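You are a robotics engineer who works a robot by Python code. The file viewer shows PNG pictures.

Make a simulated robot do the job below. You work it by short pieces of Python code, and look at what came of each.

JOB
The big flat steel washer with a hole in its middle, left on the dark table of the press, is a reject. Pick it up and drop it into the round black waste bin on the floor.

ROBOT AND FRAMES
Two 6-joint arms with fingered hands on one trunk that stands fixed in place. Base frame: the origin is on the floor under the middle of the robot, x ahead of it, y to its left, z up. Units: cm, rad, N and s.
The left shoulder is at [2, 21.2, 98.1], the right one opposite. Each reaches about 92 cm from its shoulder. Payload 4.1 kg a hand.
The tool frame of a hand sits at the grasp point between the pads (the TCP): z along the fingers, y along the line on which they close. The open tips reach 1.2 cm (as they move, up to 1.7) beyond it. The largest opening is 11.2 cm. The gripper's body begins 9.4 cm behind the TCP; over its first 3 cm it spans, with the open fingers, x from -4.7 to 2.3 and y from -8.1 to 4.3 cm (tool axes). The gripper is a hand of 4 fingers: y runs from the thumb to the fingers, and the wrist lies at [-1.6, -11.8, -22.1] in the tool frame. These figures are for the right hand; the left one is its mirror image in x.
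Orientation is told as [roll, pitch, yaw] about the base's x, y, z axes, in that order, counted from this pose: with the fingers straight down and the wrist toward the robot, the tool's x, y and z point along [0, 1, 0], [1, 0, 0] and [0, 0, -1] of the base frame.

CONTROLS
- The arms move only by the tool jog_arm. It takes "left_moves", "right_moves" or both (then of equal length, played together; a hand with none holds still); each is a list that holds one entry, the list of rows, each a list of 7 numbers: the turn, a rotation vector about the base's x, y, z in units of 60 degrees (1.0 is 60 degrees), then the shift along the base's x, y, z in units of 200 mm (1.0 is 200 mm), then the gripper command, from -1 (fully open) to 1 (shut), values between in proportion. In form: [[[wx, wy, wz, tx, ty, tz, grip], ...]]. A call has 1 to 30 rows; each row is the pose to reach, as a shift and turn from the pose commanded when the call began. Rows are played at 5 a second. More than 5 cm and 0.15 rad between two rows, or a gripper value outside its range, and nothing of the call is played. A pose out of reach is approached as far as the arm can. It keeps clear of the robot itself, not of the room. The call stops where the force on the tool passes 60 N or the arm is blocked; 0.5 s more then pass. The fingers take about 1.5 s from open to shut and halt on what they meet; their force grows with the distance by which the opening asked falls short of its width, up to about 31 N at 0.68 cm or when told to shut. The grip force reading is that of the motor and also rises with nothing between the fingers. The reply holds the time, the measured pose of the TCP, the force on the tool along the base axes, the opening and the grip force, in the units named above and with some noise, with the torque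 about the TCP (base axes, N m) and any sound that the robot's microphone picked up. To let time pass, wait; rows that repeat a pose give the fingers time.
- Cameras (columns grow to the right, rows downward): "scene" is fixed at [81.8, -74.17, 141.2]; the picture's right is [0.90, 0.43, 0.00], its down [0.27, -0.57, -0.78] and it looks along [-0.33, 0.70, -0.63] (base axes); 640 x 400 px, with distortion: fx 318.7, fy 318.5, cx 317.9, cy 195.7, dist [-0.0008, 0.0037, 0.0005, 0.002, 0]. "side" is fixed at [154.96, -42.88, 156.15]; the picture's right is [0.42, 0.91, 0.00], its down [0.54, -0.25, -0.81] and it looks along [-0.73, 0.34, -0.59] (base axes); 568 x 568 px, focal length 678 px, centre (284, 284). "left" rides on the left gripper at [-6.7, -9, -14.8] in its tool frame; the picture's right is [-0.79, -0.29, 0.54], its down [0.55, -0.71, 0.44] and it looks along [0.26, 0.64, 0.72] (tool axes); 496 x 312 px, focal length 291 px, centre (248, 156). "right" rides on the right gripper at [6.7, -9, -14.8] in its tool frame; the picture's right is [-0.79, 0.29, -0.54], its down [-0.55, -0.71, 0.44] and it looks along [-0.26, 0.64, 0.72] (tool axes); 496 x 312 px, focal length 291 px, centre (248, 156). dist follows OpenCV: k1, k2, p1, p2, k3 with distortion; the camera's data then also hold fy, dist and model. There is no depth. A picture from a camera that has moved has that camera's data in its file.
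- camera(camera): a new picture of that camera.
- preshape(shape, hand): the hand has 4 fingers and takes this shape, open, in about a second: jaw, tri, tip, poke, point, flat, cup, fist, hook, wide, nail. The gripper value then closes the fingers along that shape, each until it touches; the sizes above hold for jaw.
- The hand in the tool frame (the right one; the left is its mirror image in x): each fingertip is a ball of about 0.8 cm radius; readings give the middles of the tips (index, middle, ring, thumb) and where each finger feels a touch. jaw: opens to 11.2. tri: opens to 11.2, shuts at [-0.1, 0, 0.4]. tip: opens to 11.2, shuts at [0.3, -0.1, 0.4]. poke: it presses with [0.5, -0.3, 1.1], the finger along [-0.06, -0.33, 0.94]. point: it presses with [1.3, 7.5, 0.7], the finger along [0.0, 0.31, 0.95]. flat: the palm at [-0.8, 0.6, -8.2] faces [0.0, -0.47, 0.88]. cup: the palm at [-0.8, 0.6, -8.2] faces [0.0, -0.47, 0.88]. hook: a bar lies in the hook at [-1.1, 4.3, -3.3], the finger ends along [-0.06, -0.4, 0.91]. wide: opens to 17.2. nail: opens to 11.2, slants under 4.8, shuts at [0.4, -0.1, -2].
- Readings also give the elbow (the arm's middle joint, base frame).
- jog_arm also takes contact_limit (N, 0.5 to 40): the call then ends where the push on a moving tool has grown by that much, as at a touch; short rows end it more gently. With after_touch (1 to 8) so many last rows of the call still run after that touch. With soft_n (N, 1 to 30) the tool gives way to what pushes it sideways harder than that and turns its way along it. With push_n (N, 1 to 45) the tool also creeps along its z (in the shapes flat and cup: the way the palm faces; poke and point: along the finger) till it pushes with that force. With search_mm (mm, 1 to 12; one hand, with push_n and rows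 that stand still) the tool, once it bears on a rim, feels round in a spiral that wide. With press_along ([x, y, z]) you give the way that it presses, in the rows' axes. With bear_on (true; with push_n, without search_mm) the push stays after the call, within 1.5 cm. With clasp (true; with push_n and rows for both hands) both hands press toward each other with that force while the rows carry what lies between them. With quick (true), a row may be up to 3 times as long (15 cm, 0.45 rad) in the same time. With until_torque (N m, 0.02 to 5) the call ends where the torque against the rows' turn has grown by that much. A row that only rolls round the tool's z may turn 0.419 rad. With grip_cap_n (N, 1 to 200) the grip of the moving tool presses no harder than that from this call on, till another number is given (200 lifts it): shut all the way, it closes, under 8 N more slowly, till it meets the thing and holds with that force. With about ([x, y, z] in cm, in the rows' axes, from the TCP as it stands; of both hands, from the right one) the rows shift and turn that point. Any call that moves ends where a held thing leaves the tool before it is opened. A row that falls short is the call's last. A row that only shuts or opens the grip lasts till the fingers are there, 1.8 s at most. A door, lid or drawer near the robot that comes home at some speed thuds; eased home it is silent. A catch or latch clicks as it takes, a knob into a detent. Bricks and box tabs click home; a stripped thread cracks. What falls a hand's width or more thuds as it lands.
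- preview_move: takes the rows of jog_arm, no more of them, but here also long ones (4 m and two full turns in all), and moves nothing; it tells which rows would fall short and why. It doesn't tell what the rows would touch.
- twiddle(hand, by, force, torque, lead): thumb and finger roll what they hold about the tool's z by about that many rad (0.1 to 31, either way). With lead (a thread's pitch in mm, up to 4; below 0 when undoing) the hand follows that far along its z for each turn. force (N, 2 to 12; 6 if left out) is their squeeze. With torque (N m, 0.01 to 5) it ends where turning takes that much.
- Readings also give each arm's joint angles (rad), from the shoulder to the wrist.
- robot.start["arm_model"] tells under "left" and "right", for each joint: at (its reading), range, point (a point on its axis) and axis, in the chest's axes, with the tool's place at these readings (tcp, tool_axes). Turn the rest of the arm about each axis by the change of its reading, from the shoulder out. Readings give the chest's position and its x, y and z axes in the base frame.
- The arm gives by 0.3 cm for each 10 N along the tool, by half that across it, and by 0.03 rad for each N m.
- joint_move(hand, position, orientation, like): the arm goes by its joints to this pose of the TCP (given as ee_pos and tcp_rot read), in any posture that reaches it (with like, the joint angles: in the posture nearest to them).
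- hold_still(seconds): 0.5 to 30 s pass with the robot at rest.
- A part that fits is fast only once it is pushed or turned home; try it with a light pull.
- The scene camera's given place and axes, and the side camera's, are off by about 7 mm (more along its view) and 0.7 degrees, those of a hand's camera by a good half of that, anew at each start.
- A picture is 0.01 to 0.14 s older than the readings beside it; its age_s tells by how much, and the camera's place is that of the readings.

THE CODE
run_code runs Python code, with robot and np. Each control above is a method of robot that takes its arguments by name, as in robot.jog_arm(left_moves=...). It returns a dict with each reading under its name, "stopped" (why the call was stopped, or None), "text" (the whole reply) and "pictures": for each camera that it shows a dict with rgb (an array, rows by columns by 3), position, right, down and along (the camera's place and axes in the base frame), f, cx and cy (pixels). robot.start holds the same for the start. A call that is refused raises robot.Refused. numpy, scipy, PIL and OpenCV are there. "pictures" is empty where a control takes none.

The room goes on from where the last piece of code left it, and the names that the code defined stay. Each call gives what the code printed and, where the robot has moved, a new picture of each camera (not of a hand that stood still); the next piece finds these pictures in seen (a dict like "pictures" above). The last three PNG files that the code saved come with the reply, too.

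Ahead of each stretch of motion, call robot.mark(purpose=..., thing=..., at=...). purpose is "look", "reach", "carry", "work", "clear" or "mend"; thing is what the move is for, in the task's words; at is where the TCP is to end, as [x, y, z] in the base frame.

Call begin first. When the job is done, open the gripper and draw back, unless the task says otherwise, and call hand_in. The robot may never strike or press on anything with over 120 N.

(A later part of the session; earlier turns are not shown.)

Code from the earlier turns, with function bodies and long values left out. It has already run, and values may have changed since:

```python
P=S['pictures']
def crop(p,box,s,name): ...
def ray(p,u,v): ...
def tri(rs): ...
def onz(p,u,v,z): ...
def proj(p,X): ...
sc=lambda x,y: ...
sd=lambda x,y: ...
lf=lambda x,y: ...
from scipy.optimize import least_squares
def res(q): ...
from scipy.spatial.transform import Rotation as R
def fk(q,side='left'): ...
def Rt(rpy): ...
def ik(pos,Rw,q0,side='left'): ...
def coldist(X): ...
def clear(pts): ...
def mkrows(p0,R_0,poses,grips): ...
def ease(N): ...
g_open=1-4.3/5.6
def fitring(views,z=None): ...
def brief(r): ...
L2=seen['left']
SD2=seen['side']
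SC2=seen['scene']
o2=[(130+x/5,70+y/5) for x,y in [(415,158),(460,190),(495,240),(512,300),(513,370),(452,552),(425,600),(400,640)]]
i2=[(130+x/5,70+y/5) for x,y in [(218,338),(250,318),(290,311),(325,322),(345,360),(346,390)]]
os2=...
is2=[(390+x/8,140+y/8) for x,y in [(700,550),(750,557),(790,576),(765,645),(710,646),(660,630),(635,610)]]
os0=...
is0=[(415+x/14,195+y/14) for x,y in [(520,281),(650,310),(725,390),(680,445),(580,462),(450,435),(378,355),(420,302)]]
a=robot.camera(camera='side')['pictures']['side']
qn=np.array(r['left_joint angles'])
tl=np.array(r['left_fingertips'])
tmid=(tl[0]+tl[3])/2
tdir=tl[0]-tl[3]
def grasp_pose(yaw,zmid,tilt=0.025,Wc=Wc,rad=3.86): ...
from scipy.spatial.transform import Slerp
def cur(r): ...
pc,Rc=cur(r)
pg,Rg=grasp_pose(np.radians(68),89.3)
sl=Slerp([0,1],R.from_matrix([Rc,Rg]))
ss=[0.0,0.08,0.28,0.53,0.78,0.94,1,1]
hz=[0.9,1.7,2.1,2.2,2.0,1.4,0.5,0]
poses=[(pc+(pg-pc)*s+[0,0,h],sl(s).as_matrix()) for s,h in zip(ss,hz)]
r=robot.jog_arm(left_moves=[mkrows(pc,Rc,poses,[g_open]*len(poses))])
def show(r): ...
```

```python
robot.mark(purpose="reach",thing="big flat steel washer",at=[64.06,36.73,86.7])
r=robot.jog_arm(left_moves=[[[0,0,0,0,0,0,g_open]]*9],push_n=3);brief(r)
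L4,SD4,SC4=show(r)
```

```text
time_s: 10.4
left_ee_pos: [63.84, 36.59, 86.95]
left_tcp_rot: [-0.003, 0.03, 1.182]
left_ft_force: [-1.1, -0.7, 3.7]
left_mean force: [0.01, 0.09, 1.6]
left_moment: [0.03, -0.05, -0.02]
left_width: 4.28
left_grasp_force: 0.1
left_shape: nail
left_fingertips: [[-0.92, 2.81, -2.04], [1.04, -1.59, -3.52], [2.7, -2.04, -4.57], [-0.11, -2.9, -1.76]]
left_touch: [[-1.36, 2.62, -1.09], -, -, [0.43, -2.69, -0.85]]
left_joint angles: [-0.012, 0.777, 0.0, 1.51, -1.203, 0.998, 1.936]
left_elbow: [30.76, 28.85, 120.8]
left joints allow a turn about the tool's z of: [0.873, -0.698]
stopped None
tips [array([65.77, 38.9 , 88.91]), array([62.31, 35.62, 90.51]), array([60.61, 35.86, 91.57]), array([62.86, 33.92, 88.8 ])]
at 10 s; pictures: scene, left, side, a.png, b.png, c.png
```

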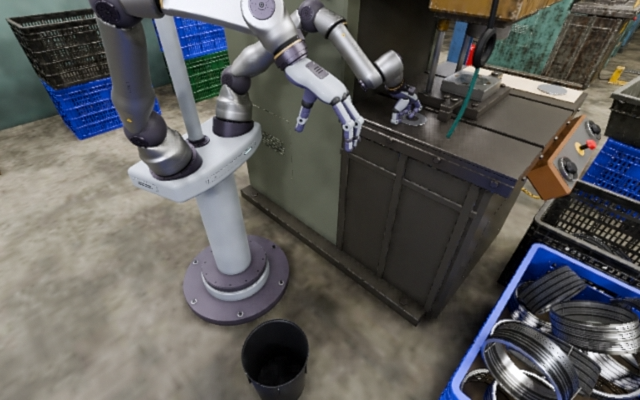

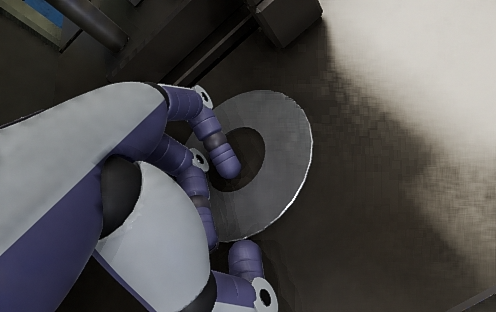

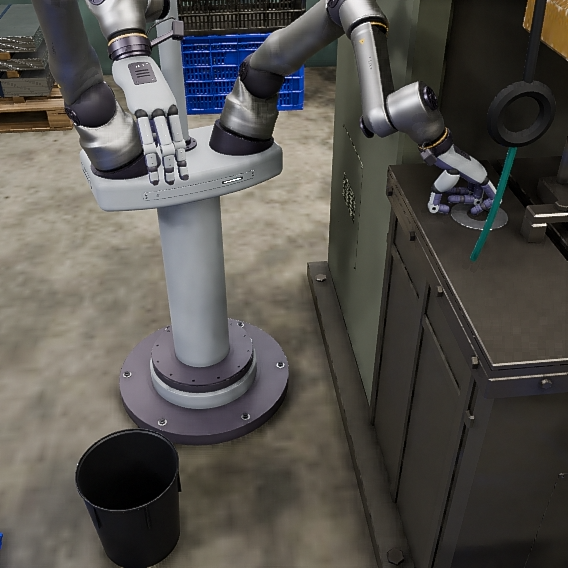

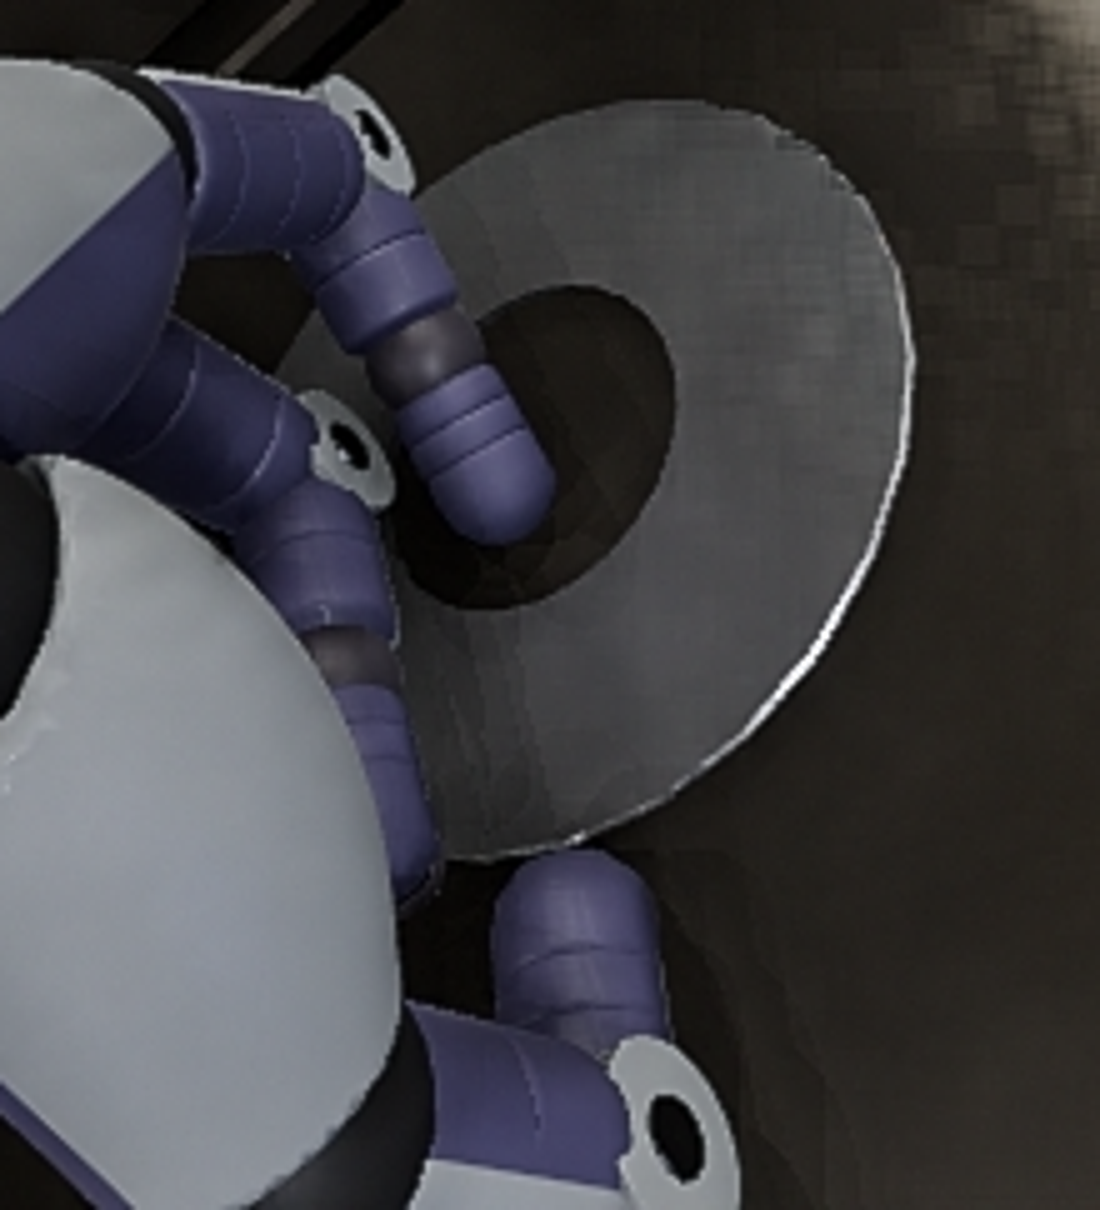

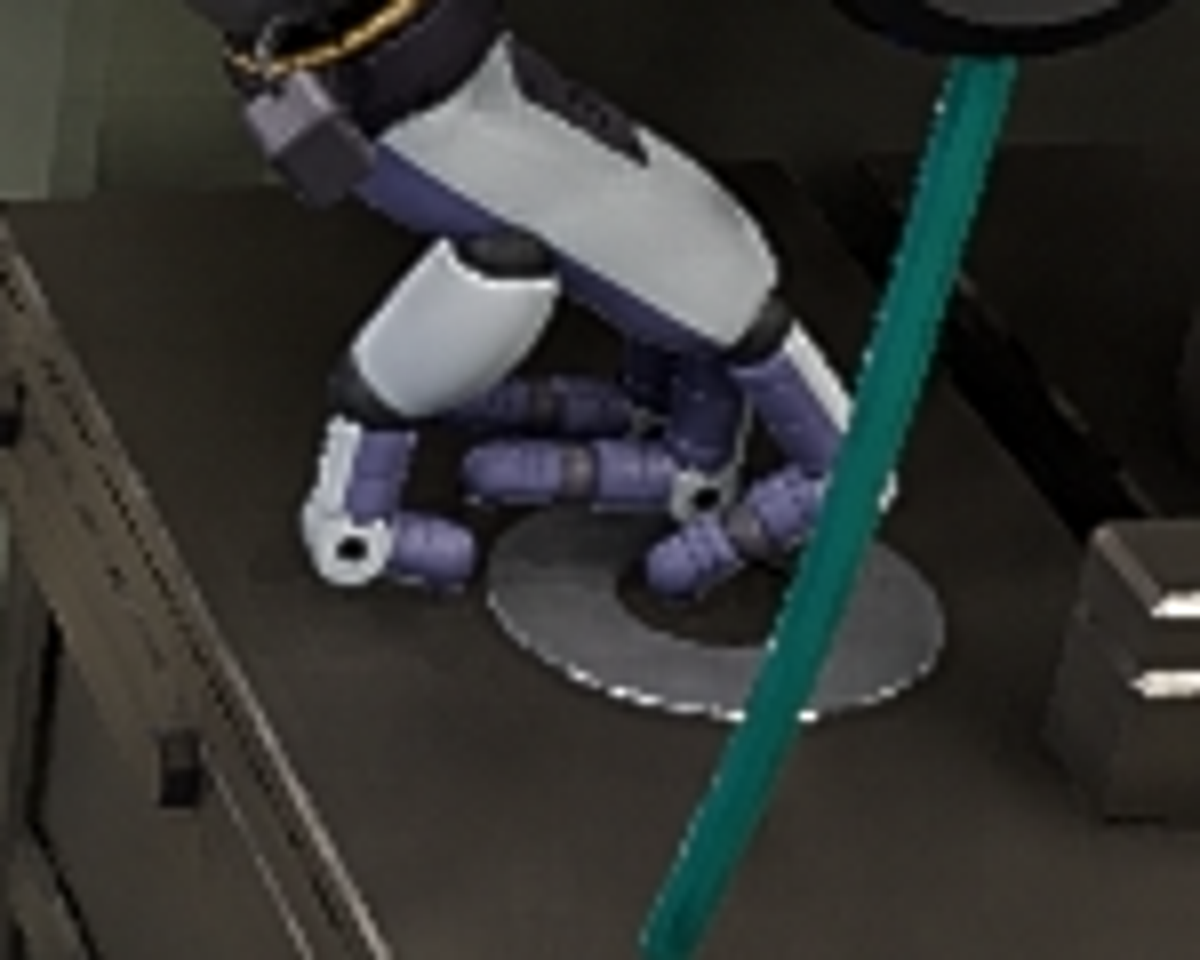

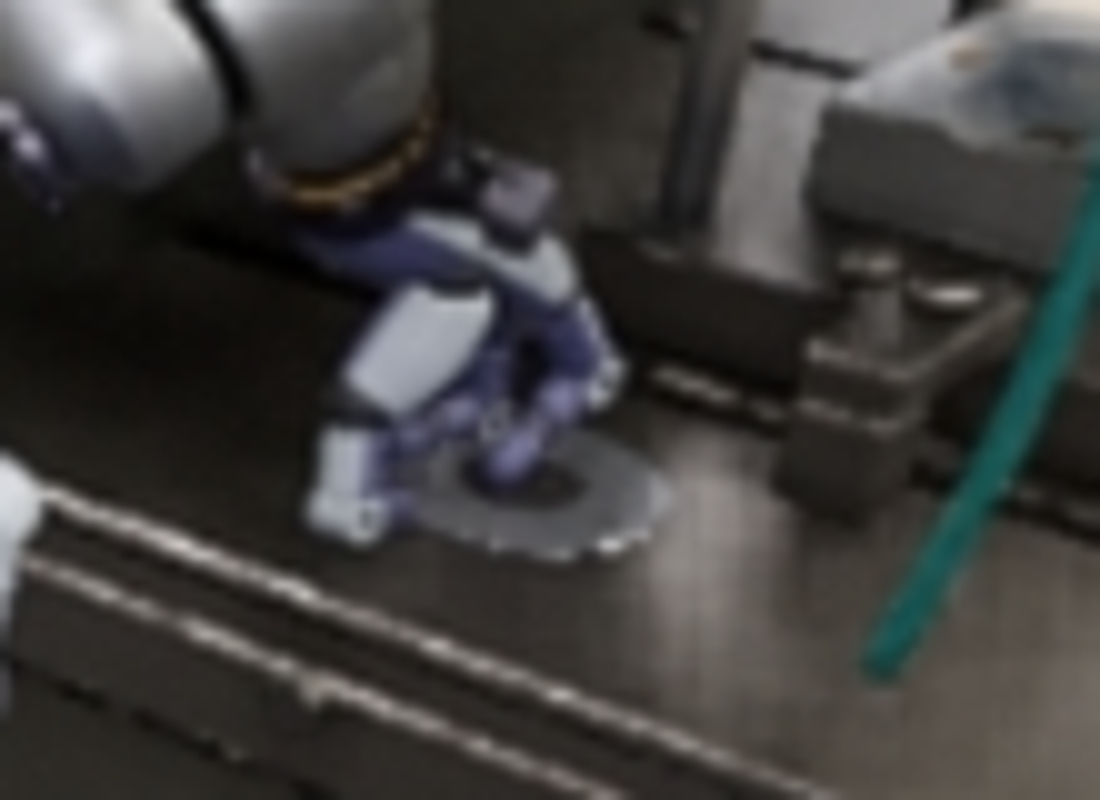

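```python
r=robot.jog_arm(left_moves=[[[0,0,0,0,0,0,1]]*6],push_n=3,grip_cap_n=5);brief(r)
L5,SD5,SC5=show(r)
```

```text
time_s: 12.1
left_ee_pos: [63.86, 36.5, 86.98]
left_tcp_rot: [-0.001, 0.032, 1.184]
left_ft_force: [-0.9, -1.8, 3.9]
left_mean force: [0.15, -0.12, 2.51]
left_moment: [-0.01, 0.04, 0.05]
left_width: 2.09
left_grasp_force: 0.1
left_shape: nail
left_fingertips: [[-0.81, 1.85, -1.97], [1.04, -1.59, -3.52], [2.7, -2.04, -4.57], [-0.03, -1.33, -2.15]]
left_touch: [-, -, -, [0.39, -1.46, -1.24]]
left_joint angles: [-0.014, 0.778, 0.0, 1.51, -1.201, 0.998, 1.934]
left_elbow: [30.76, 28.85, 120.8]
left joints allow a turn about the tool's z of: [0.873, -0.698]
stopped None
tips [array([65.33, 37.97, 88.89]), array([62.34, 35.53, 90.55]), array([60.64, 35.77, 91.61]), array([63.41, 35.32, 89.17])]
at 13 s; pictures: scene, left, side, a.png, b.png, c.png
```

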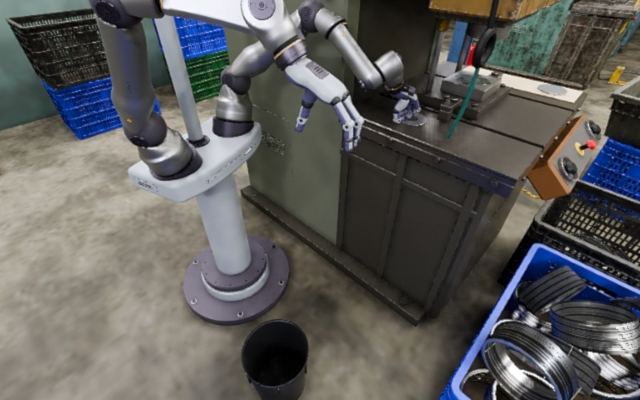

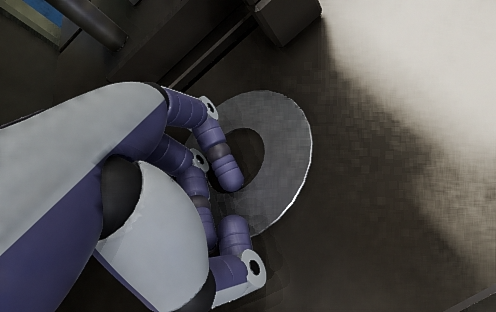

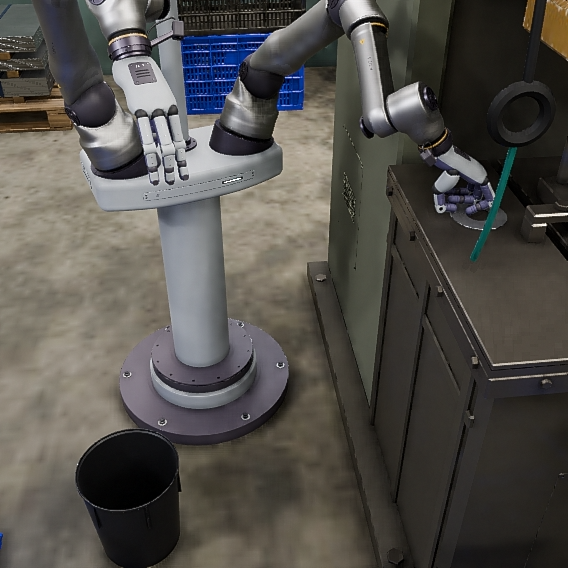

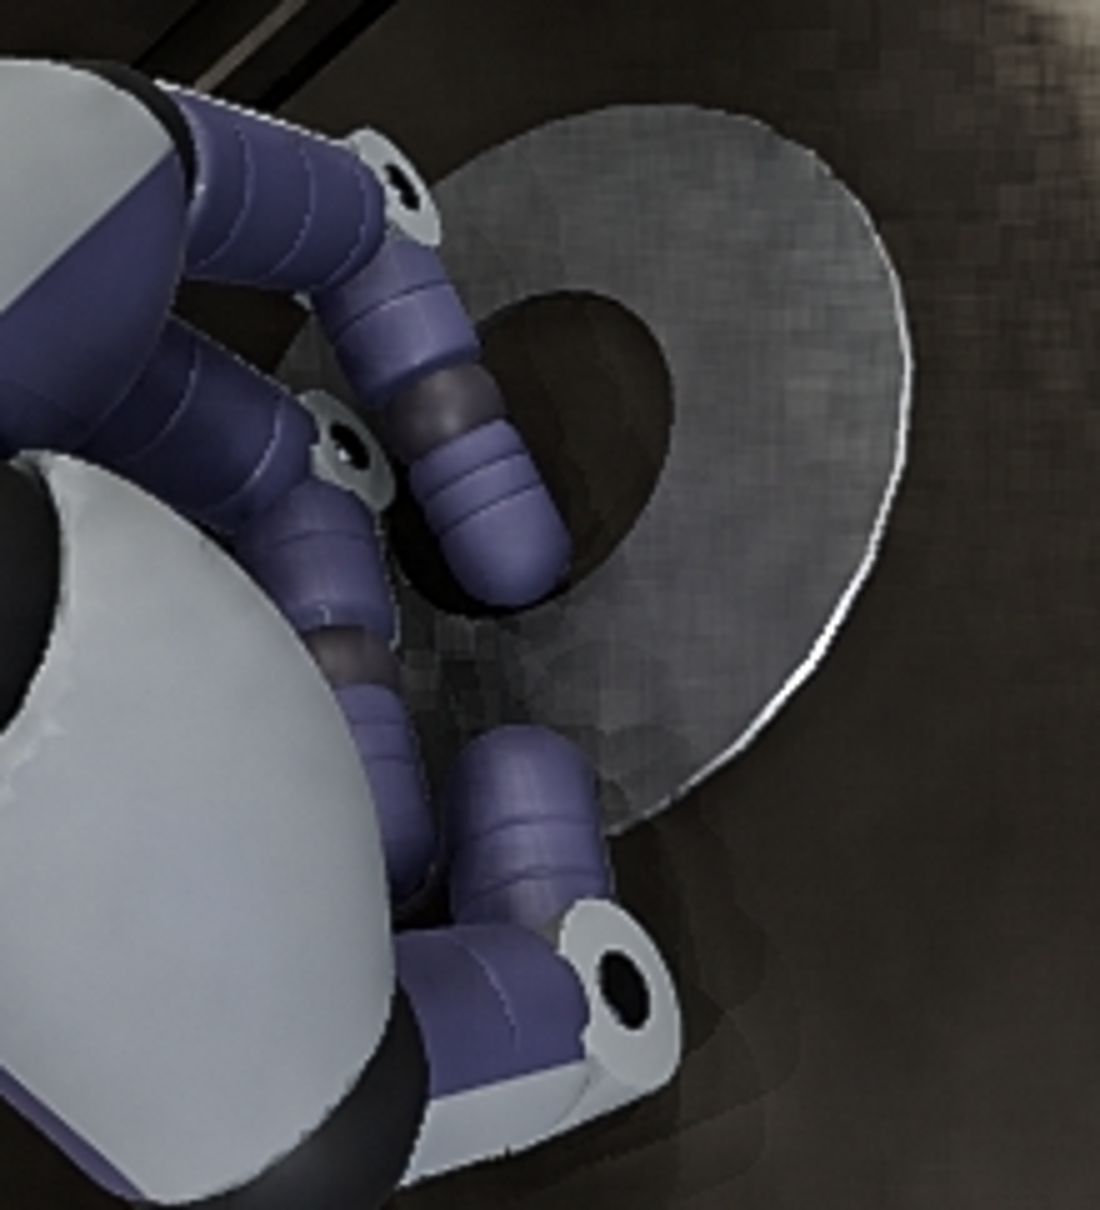

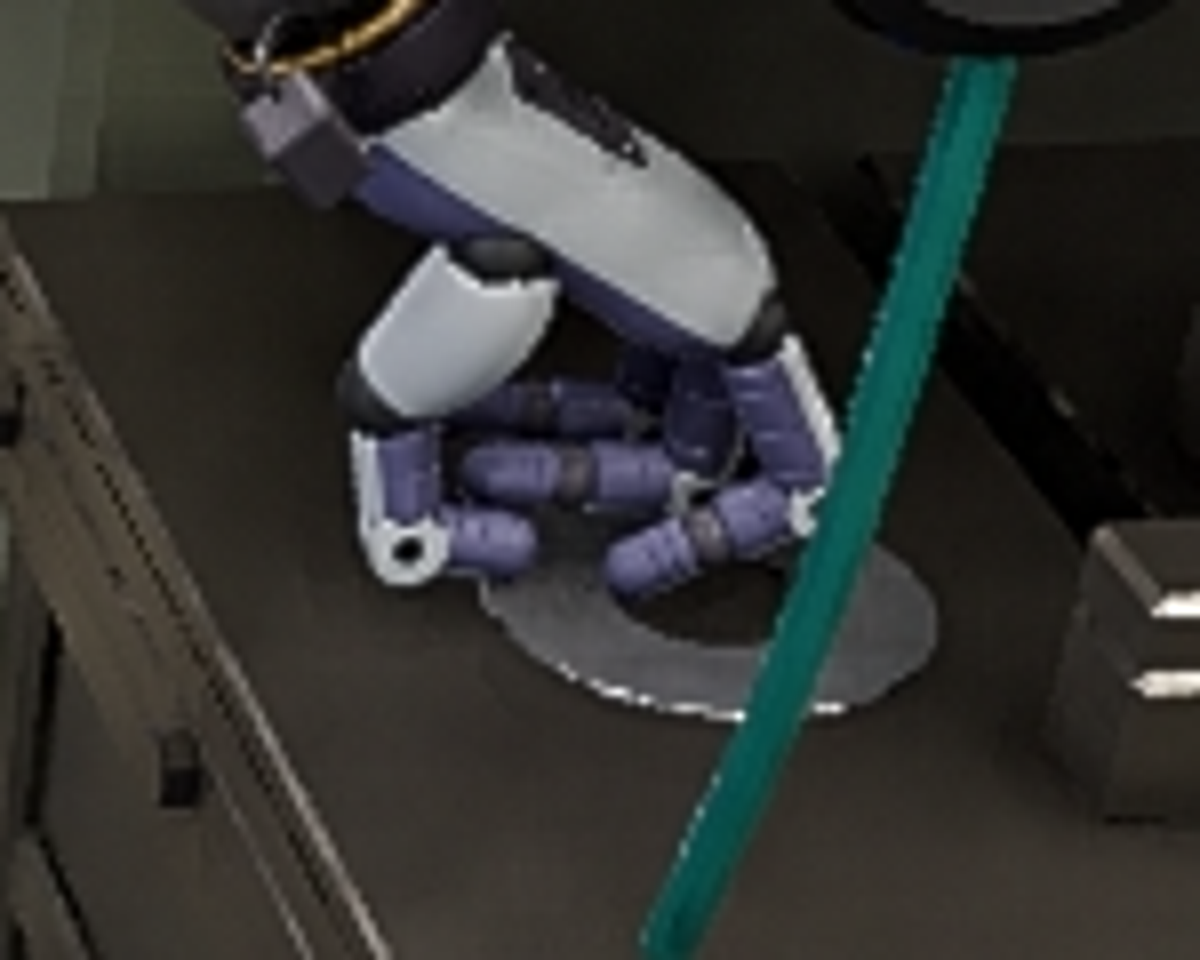

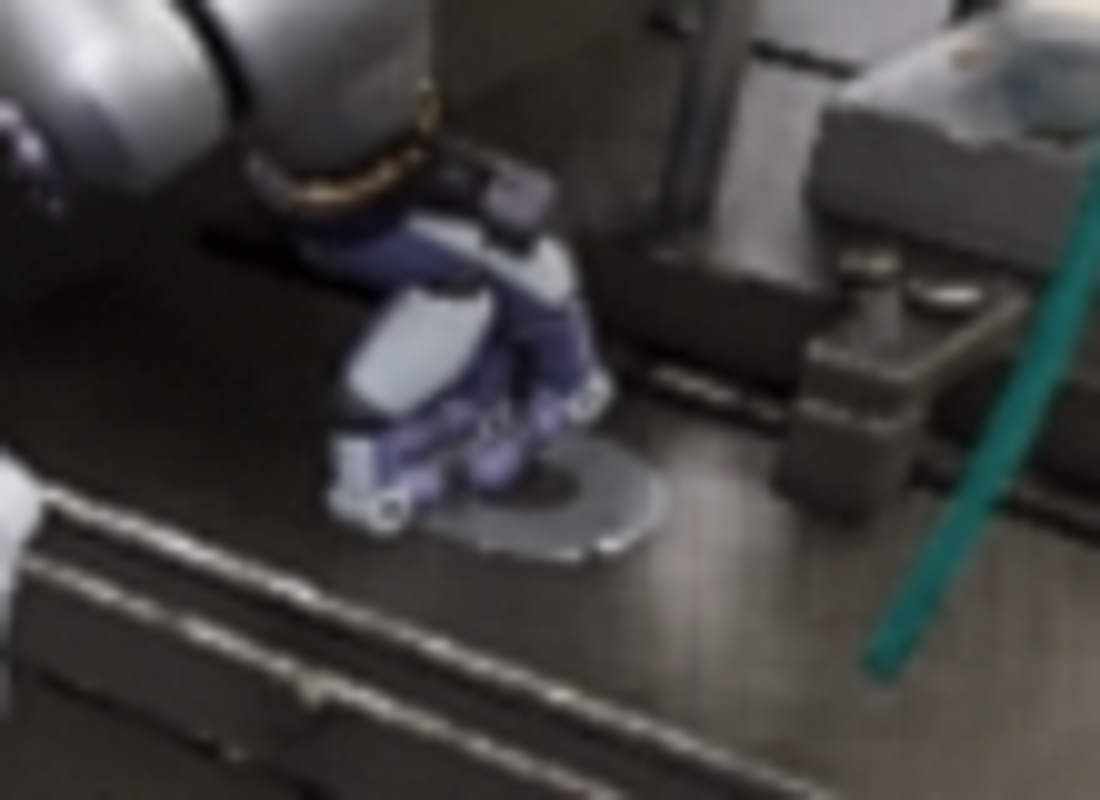

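```python
c=robot.camera(camera='left');print(c['text']);print(c.keys())
crop(c['pictures']['left'],(180,130,300,280),8,'a.png')
c2=robot.camera(camera='side');crop(c2['pictures']['side'],(430,185,515,240),14,'b.png')
```

```text
taken
dict_keys(['stopped', 'text', 'taken', 'pictures'])
at 13 s; pictures: a.png, b.png
```

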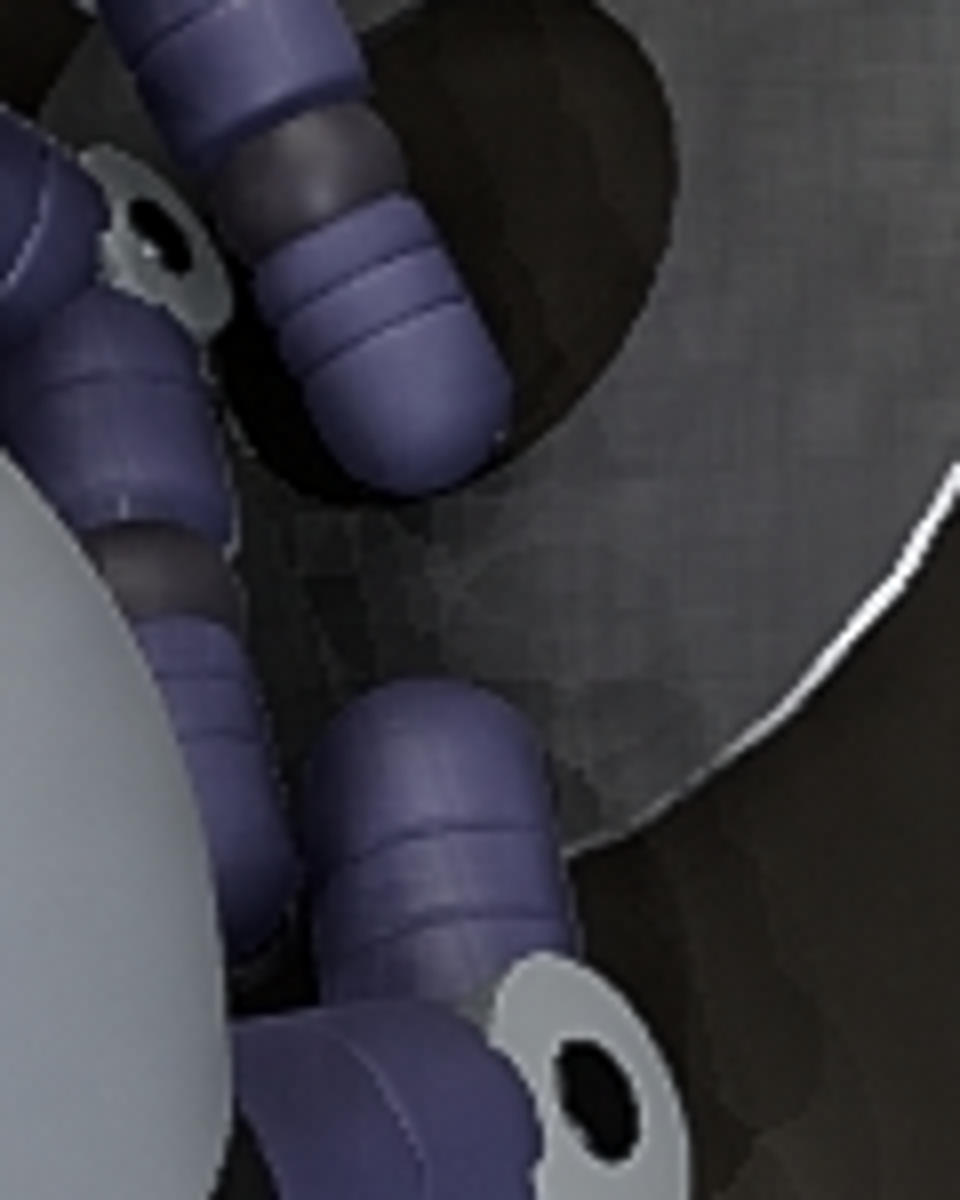

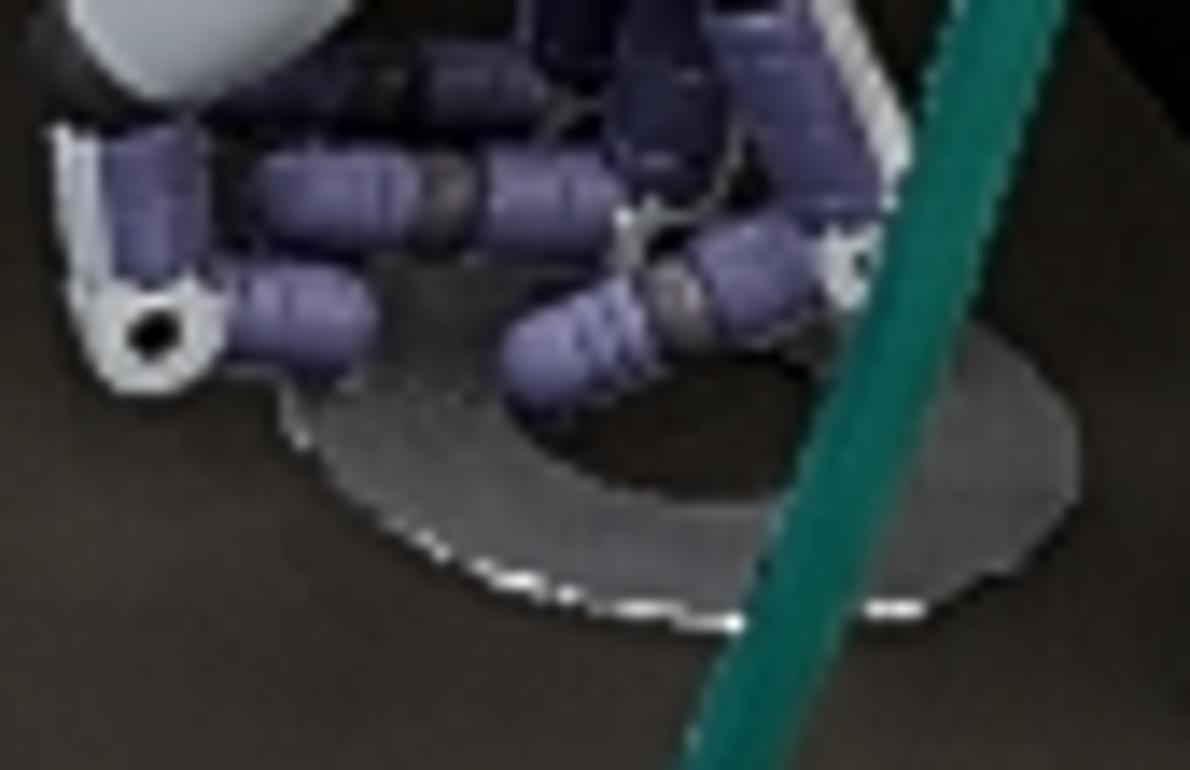

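```python
L=c['pictures']['left'];p,Rw=cur(r)
for t in (r['left_fingertips'][0],r['left_fingertips'][3]):
    print((proj(L,p+Rw@np.array(t))-[130,70])*5)
print('before',[(proj(L4,np.array(X))-[130,70])*5 for X in ([65.77,38.9,88.91],[62.86,33.92,88.8])])
o4=[(130+x/5,70+y/5) for x,y in [(420,192),(520,130),(660,99),(760,118),(850,182),(900,265),(914,360),(895,490),(855,590),(810,665),(745,740),(670,798),(575,840),(480,860)]]
i4=[(130+x/5,70+y/5) for x,y in [(485,316),(530,291),(580,285),(640,308),(670,355),(676,410),(655,495),(600,567),(540,601),(485,609),(430,593)]]
o5=[(130+x/5,70+y/5) for x,y in [(435,186),(530,130),(660,103),(750,118),(830,170),(890,260),(912,370),(895,490),(855,595),(810,670),(740,750),(680,797),(612,835)]]
i5=[(130+x/5,70+y/5) for x,y in [(485,320),(530,296),(575,290),(635,312),(667,360),(674,415),(652,500),(600,572),(540,608),(485,617),(430,600)]]
def fit3(p,o,i,Ro=None):
    def res(q):
        nn=np.array([q[3],q[4],1.]);nn/=np.linalg.norm(nn);rr=[]
        for pts,rad in((o,5.42),(i,q[5])):
            for a,b in pts:
                oo,d=ray(p,a,b);X=oo+d*((q[:3]-oo)@nn)/(d@nn);rr.append(np.linalg.norm(X-q[:3])-rad)
        return rr
    f=least_squares(res,[66,40,88.2,0,0,2.33]);return np.round(f.x,3).tolist(),np.std(f.fun)
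print(fit3(L4,o4,i4));print(fit3(L5,o5,i5))
```

```text
[523.51 527.65]
[533.95 787.39]
before [array([506.58, 461.13]), array([600.5 , 923.21])]
([66.032, 39.847, 87.907, -0.003, -0.014, 2.357], np.float64(0.020996820158611436))
([65.93, 39.751, 87.84, -0.011, -0.009, 2.358], np.float64(0.018877506469748017))
at 13 s; pictures: none, as the robot has not moved
```

```python
r=robot.jog_arm(left_moves=[[[0,0,0,0,0,0,1]]*5],push_n=4,grip_cap_n=10);brief(r)
L6,SD6,SC6=show(r)
crop(L6,(180,130,300,280),8,'a.png');crop(SD6,(430,185,515,240),14,'b.png')
```

```text
time_s: 14.1
left_ee_pos: [63.89, 36.72, 86.64]
left_tcp_rot: [-0.001, 0.032, 1.184]
left_ft_force: [0.5, 1.9, 4.0]
left_mean force: [0.53, 0.77, 2.79]
left_moment: [-0.03, 0.0, 0.01]
left_width: 0.61
left_grasp_force: 10.6
left_shape: nail
left_fingertips: [[-0.8, 0.84, -2.24], [1.15, -2.04, -5.51], [2.85, -2.43, -6.34], [-0.12, -0.54, -2.42]]
left_touch: [[-0.61, 0.37, -1.46], -, -, [0.27, -0.62, -1.62]]
left_joint angles: [-0.009, 0.782, 0.0, 1.51, -1.206, 0.995, 1.939]
left_elbow: [30.5, 29.16, 120.47]
left joints allow a turn about the tool's z of: [0.873, -0.698]
stopped None
tips [array([64.97, 37.26, 88.85]), array([62.12, 35.43, 92.21]), array([60.4 , 35.74, 93.05]), array([63.82, 36.25, 89.08])]
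at 14 s; pictures: scene, left, side, c.png, a.png, b.png
```

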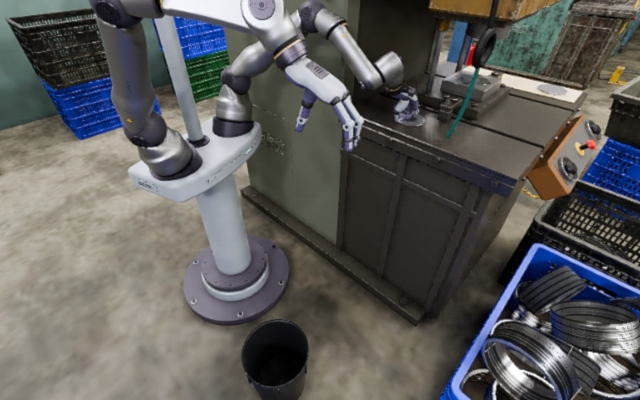

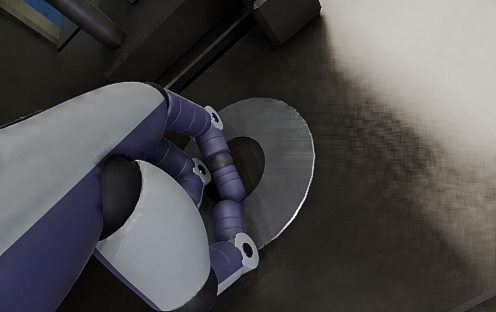

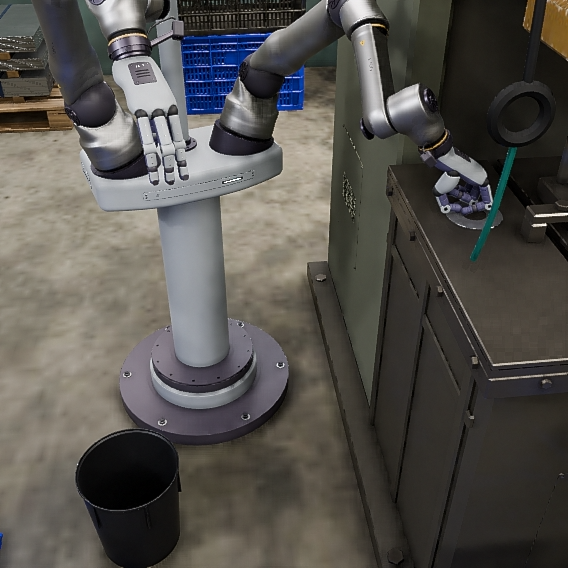

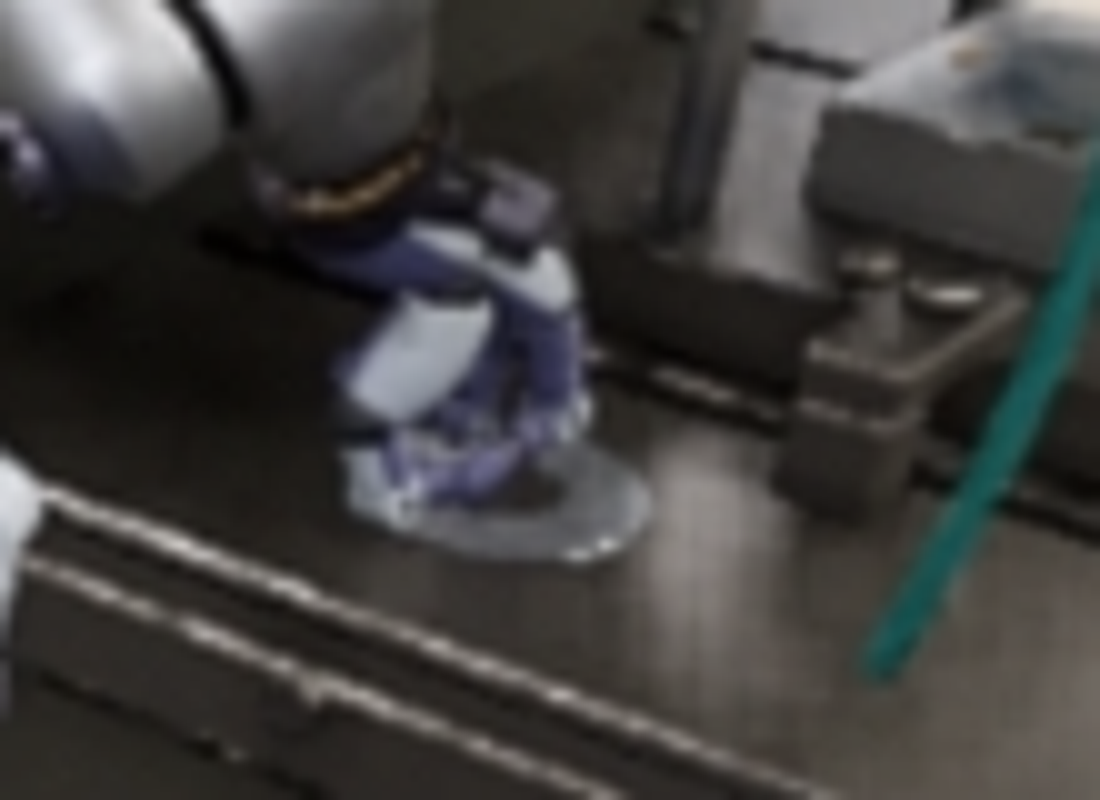

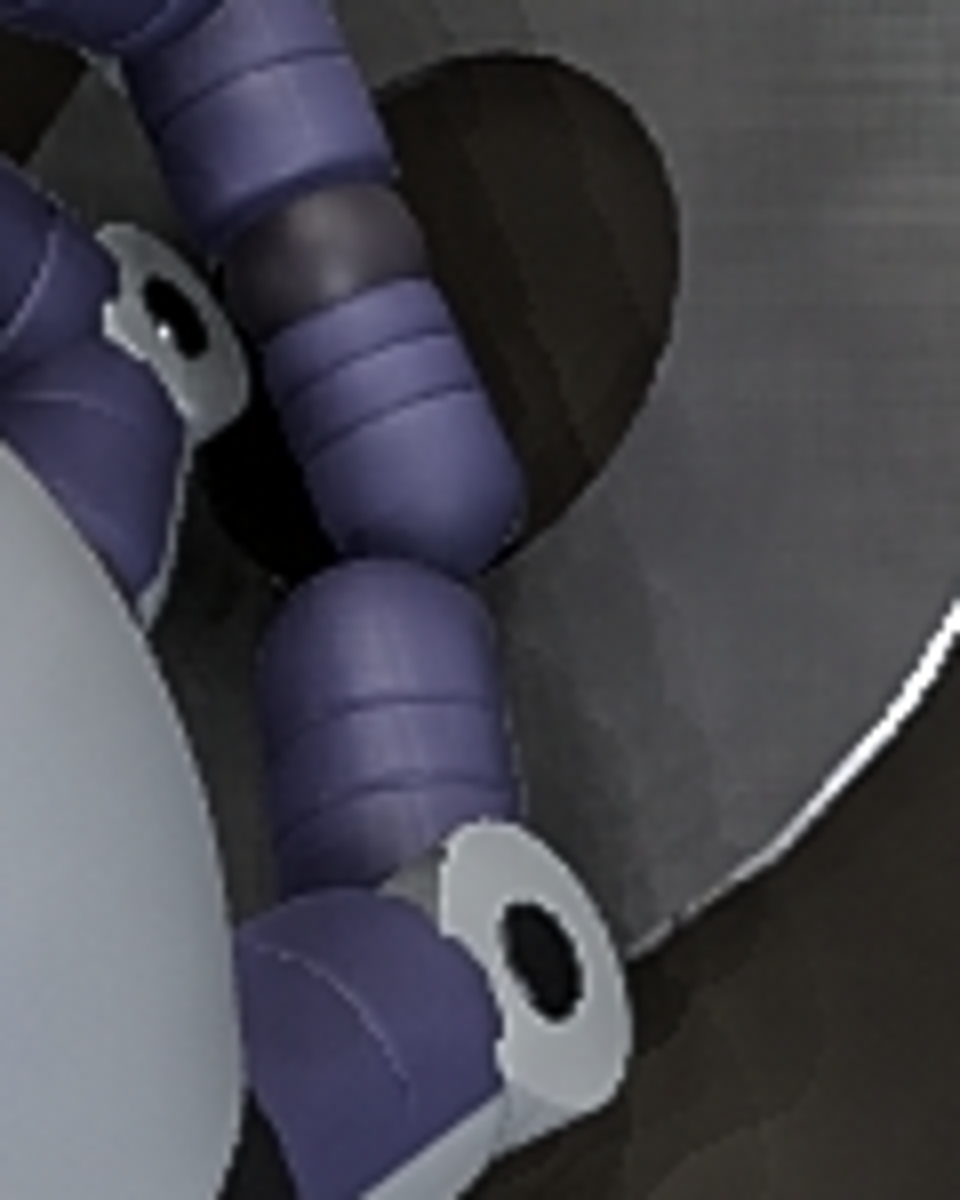

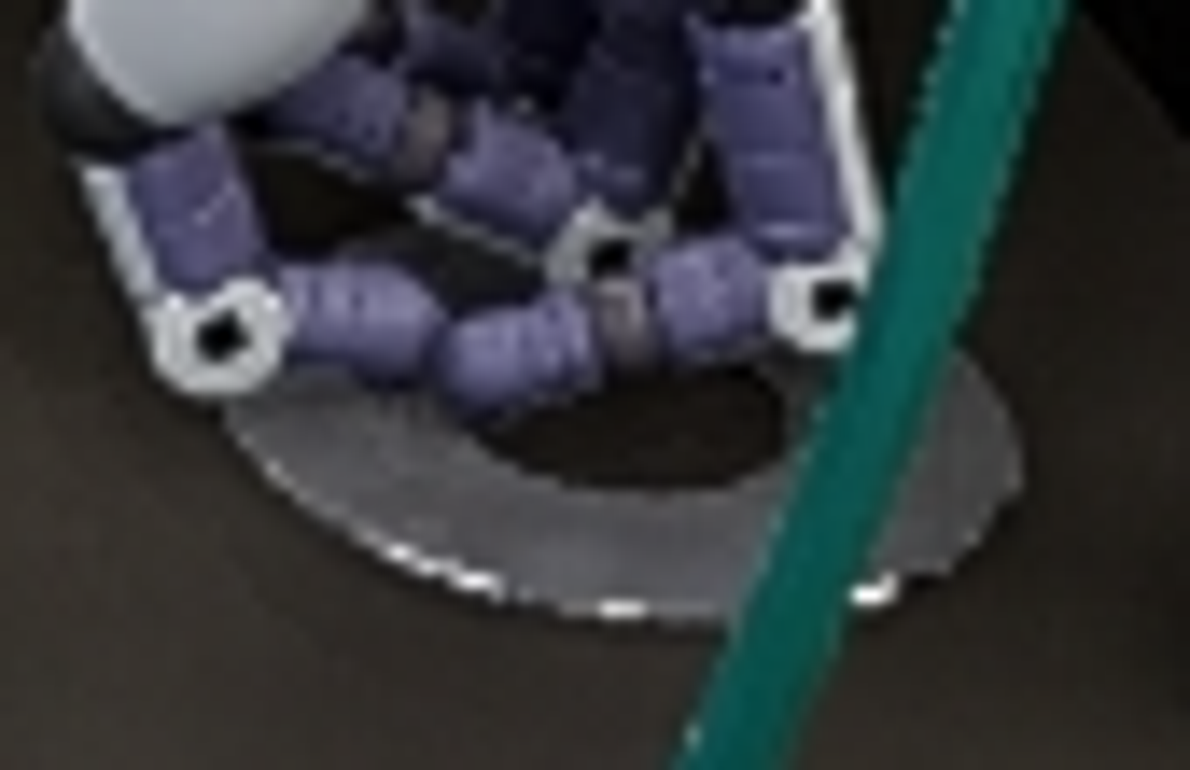

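```python
robot.mark(purpose="carry",thing="big flat steel washer",at=[63.9,36.7,88.2])
r=robot.jog_arm(left_moves=[[[0,0,0,0,0,0.6/20,1],[0,0,0,0,0,1.4/20,1]]]);brief(r)
L7,SD7,SC7=show(r)
crop(SD7,(430,175,515,240),14,'b.png')
```

```text
time_s: 15.2
left_ee_pos: [63.96, 36.66, 87.29]
left_tcp_rot: [-0.001, 0.032, 1.184]
left_ft_force: [-0.5, 0.4, 0.1]
left_moment: [0.02, 0.03, -0.02]
left_width: 0.0
left_grasp_force: 9.1
left_shape: nail
left_fingertips: [[-0.7, 0.59, -1.94], [1.1, -1.64, -3.6], [2.66, -2.18, -4.55], [0.01, -0.51, -1.97]]
left_joint angles: [-0.016, 0.775, 0.0, 1.504, -1.194, 1.004, 1.925]
left_elbow: [30.74, 29.03, 120.75]
left joints allow a turn about the tool's z of: [0.873, -0.698]
stopped in row 2 (left hand): the held thing left the tool; the commanded pose is now the measured one
stopped stopped in row 2 (left hand): the held thing left the tool; the commanded pose is now the measured one
tips [array([64.85, 37.  , 89.21]), array([62.36, 35.66, 90.94]), array([60.73, 35.78, 91.9 ]), array([63.78, 36.25, 89.28])]
at 15 s; pictures: scene, left, side, a.png, c.png, b.png
```

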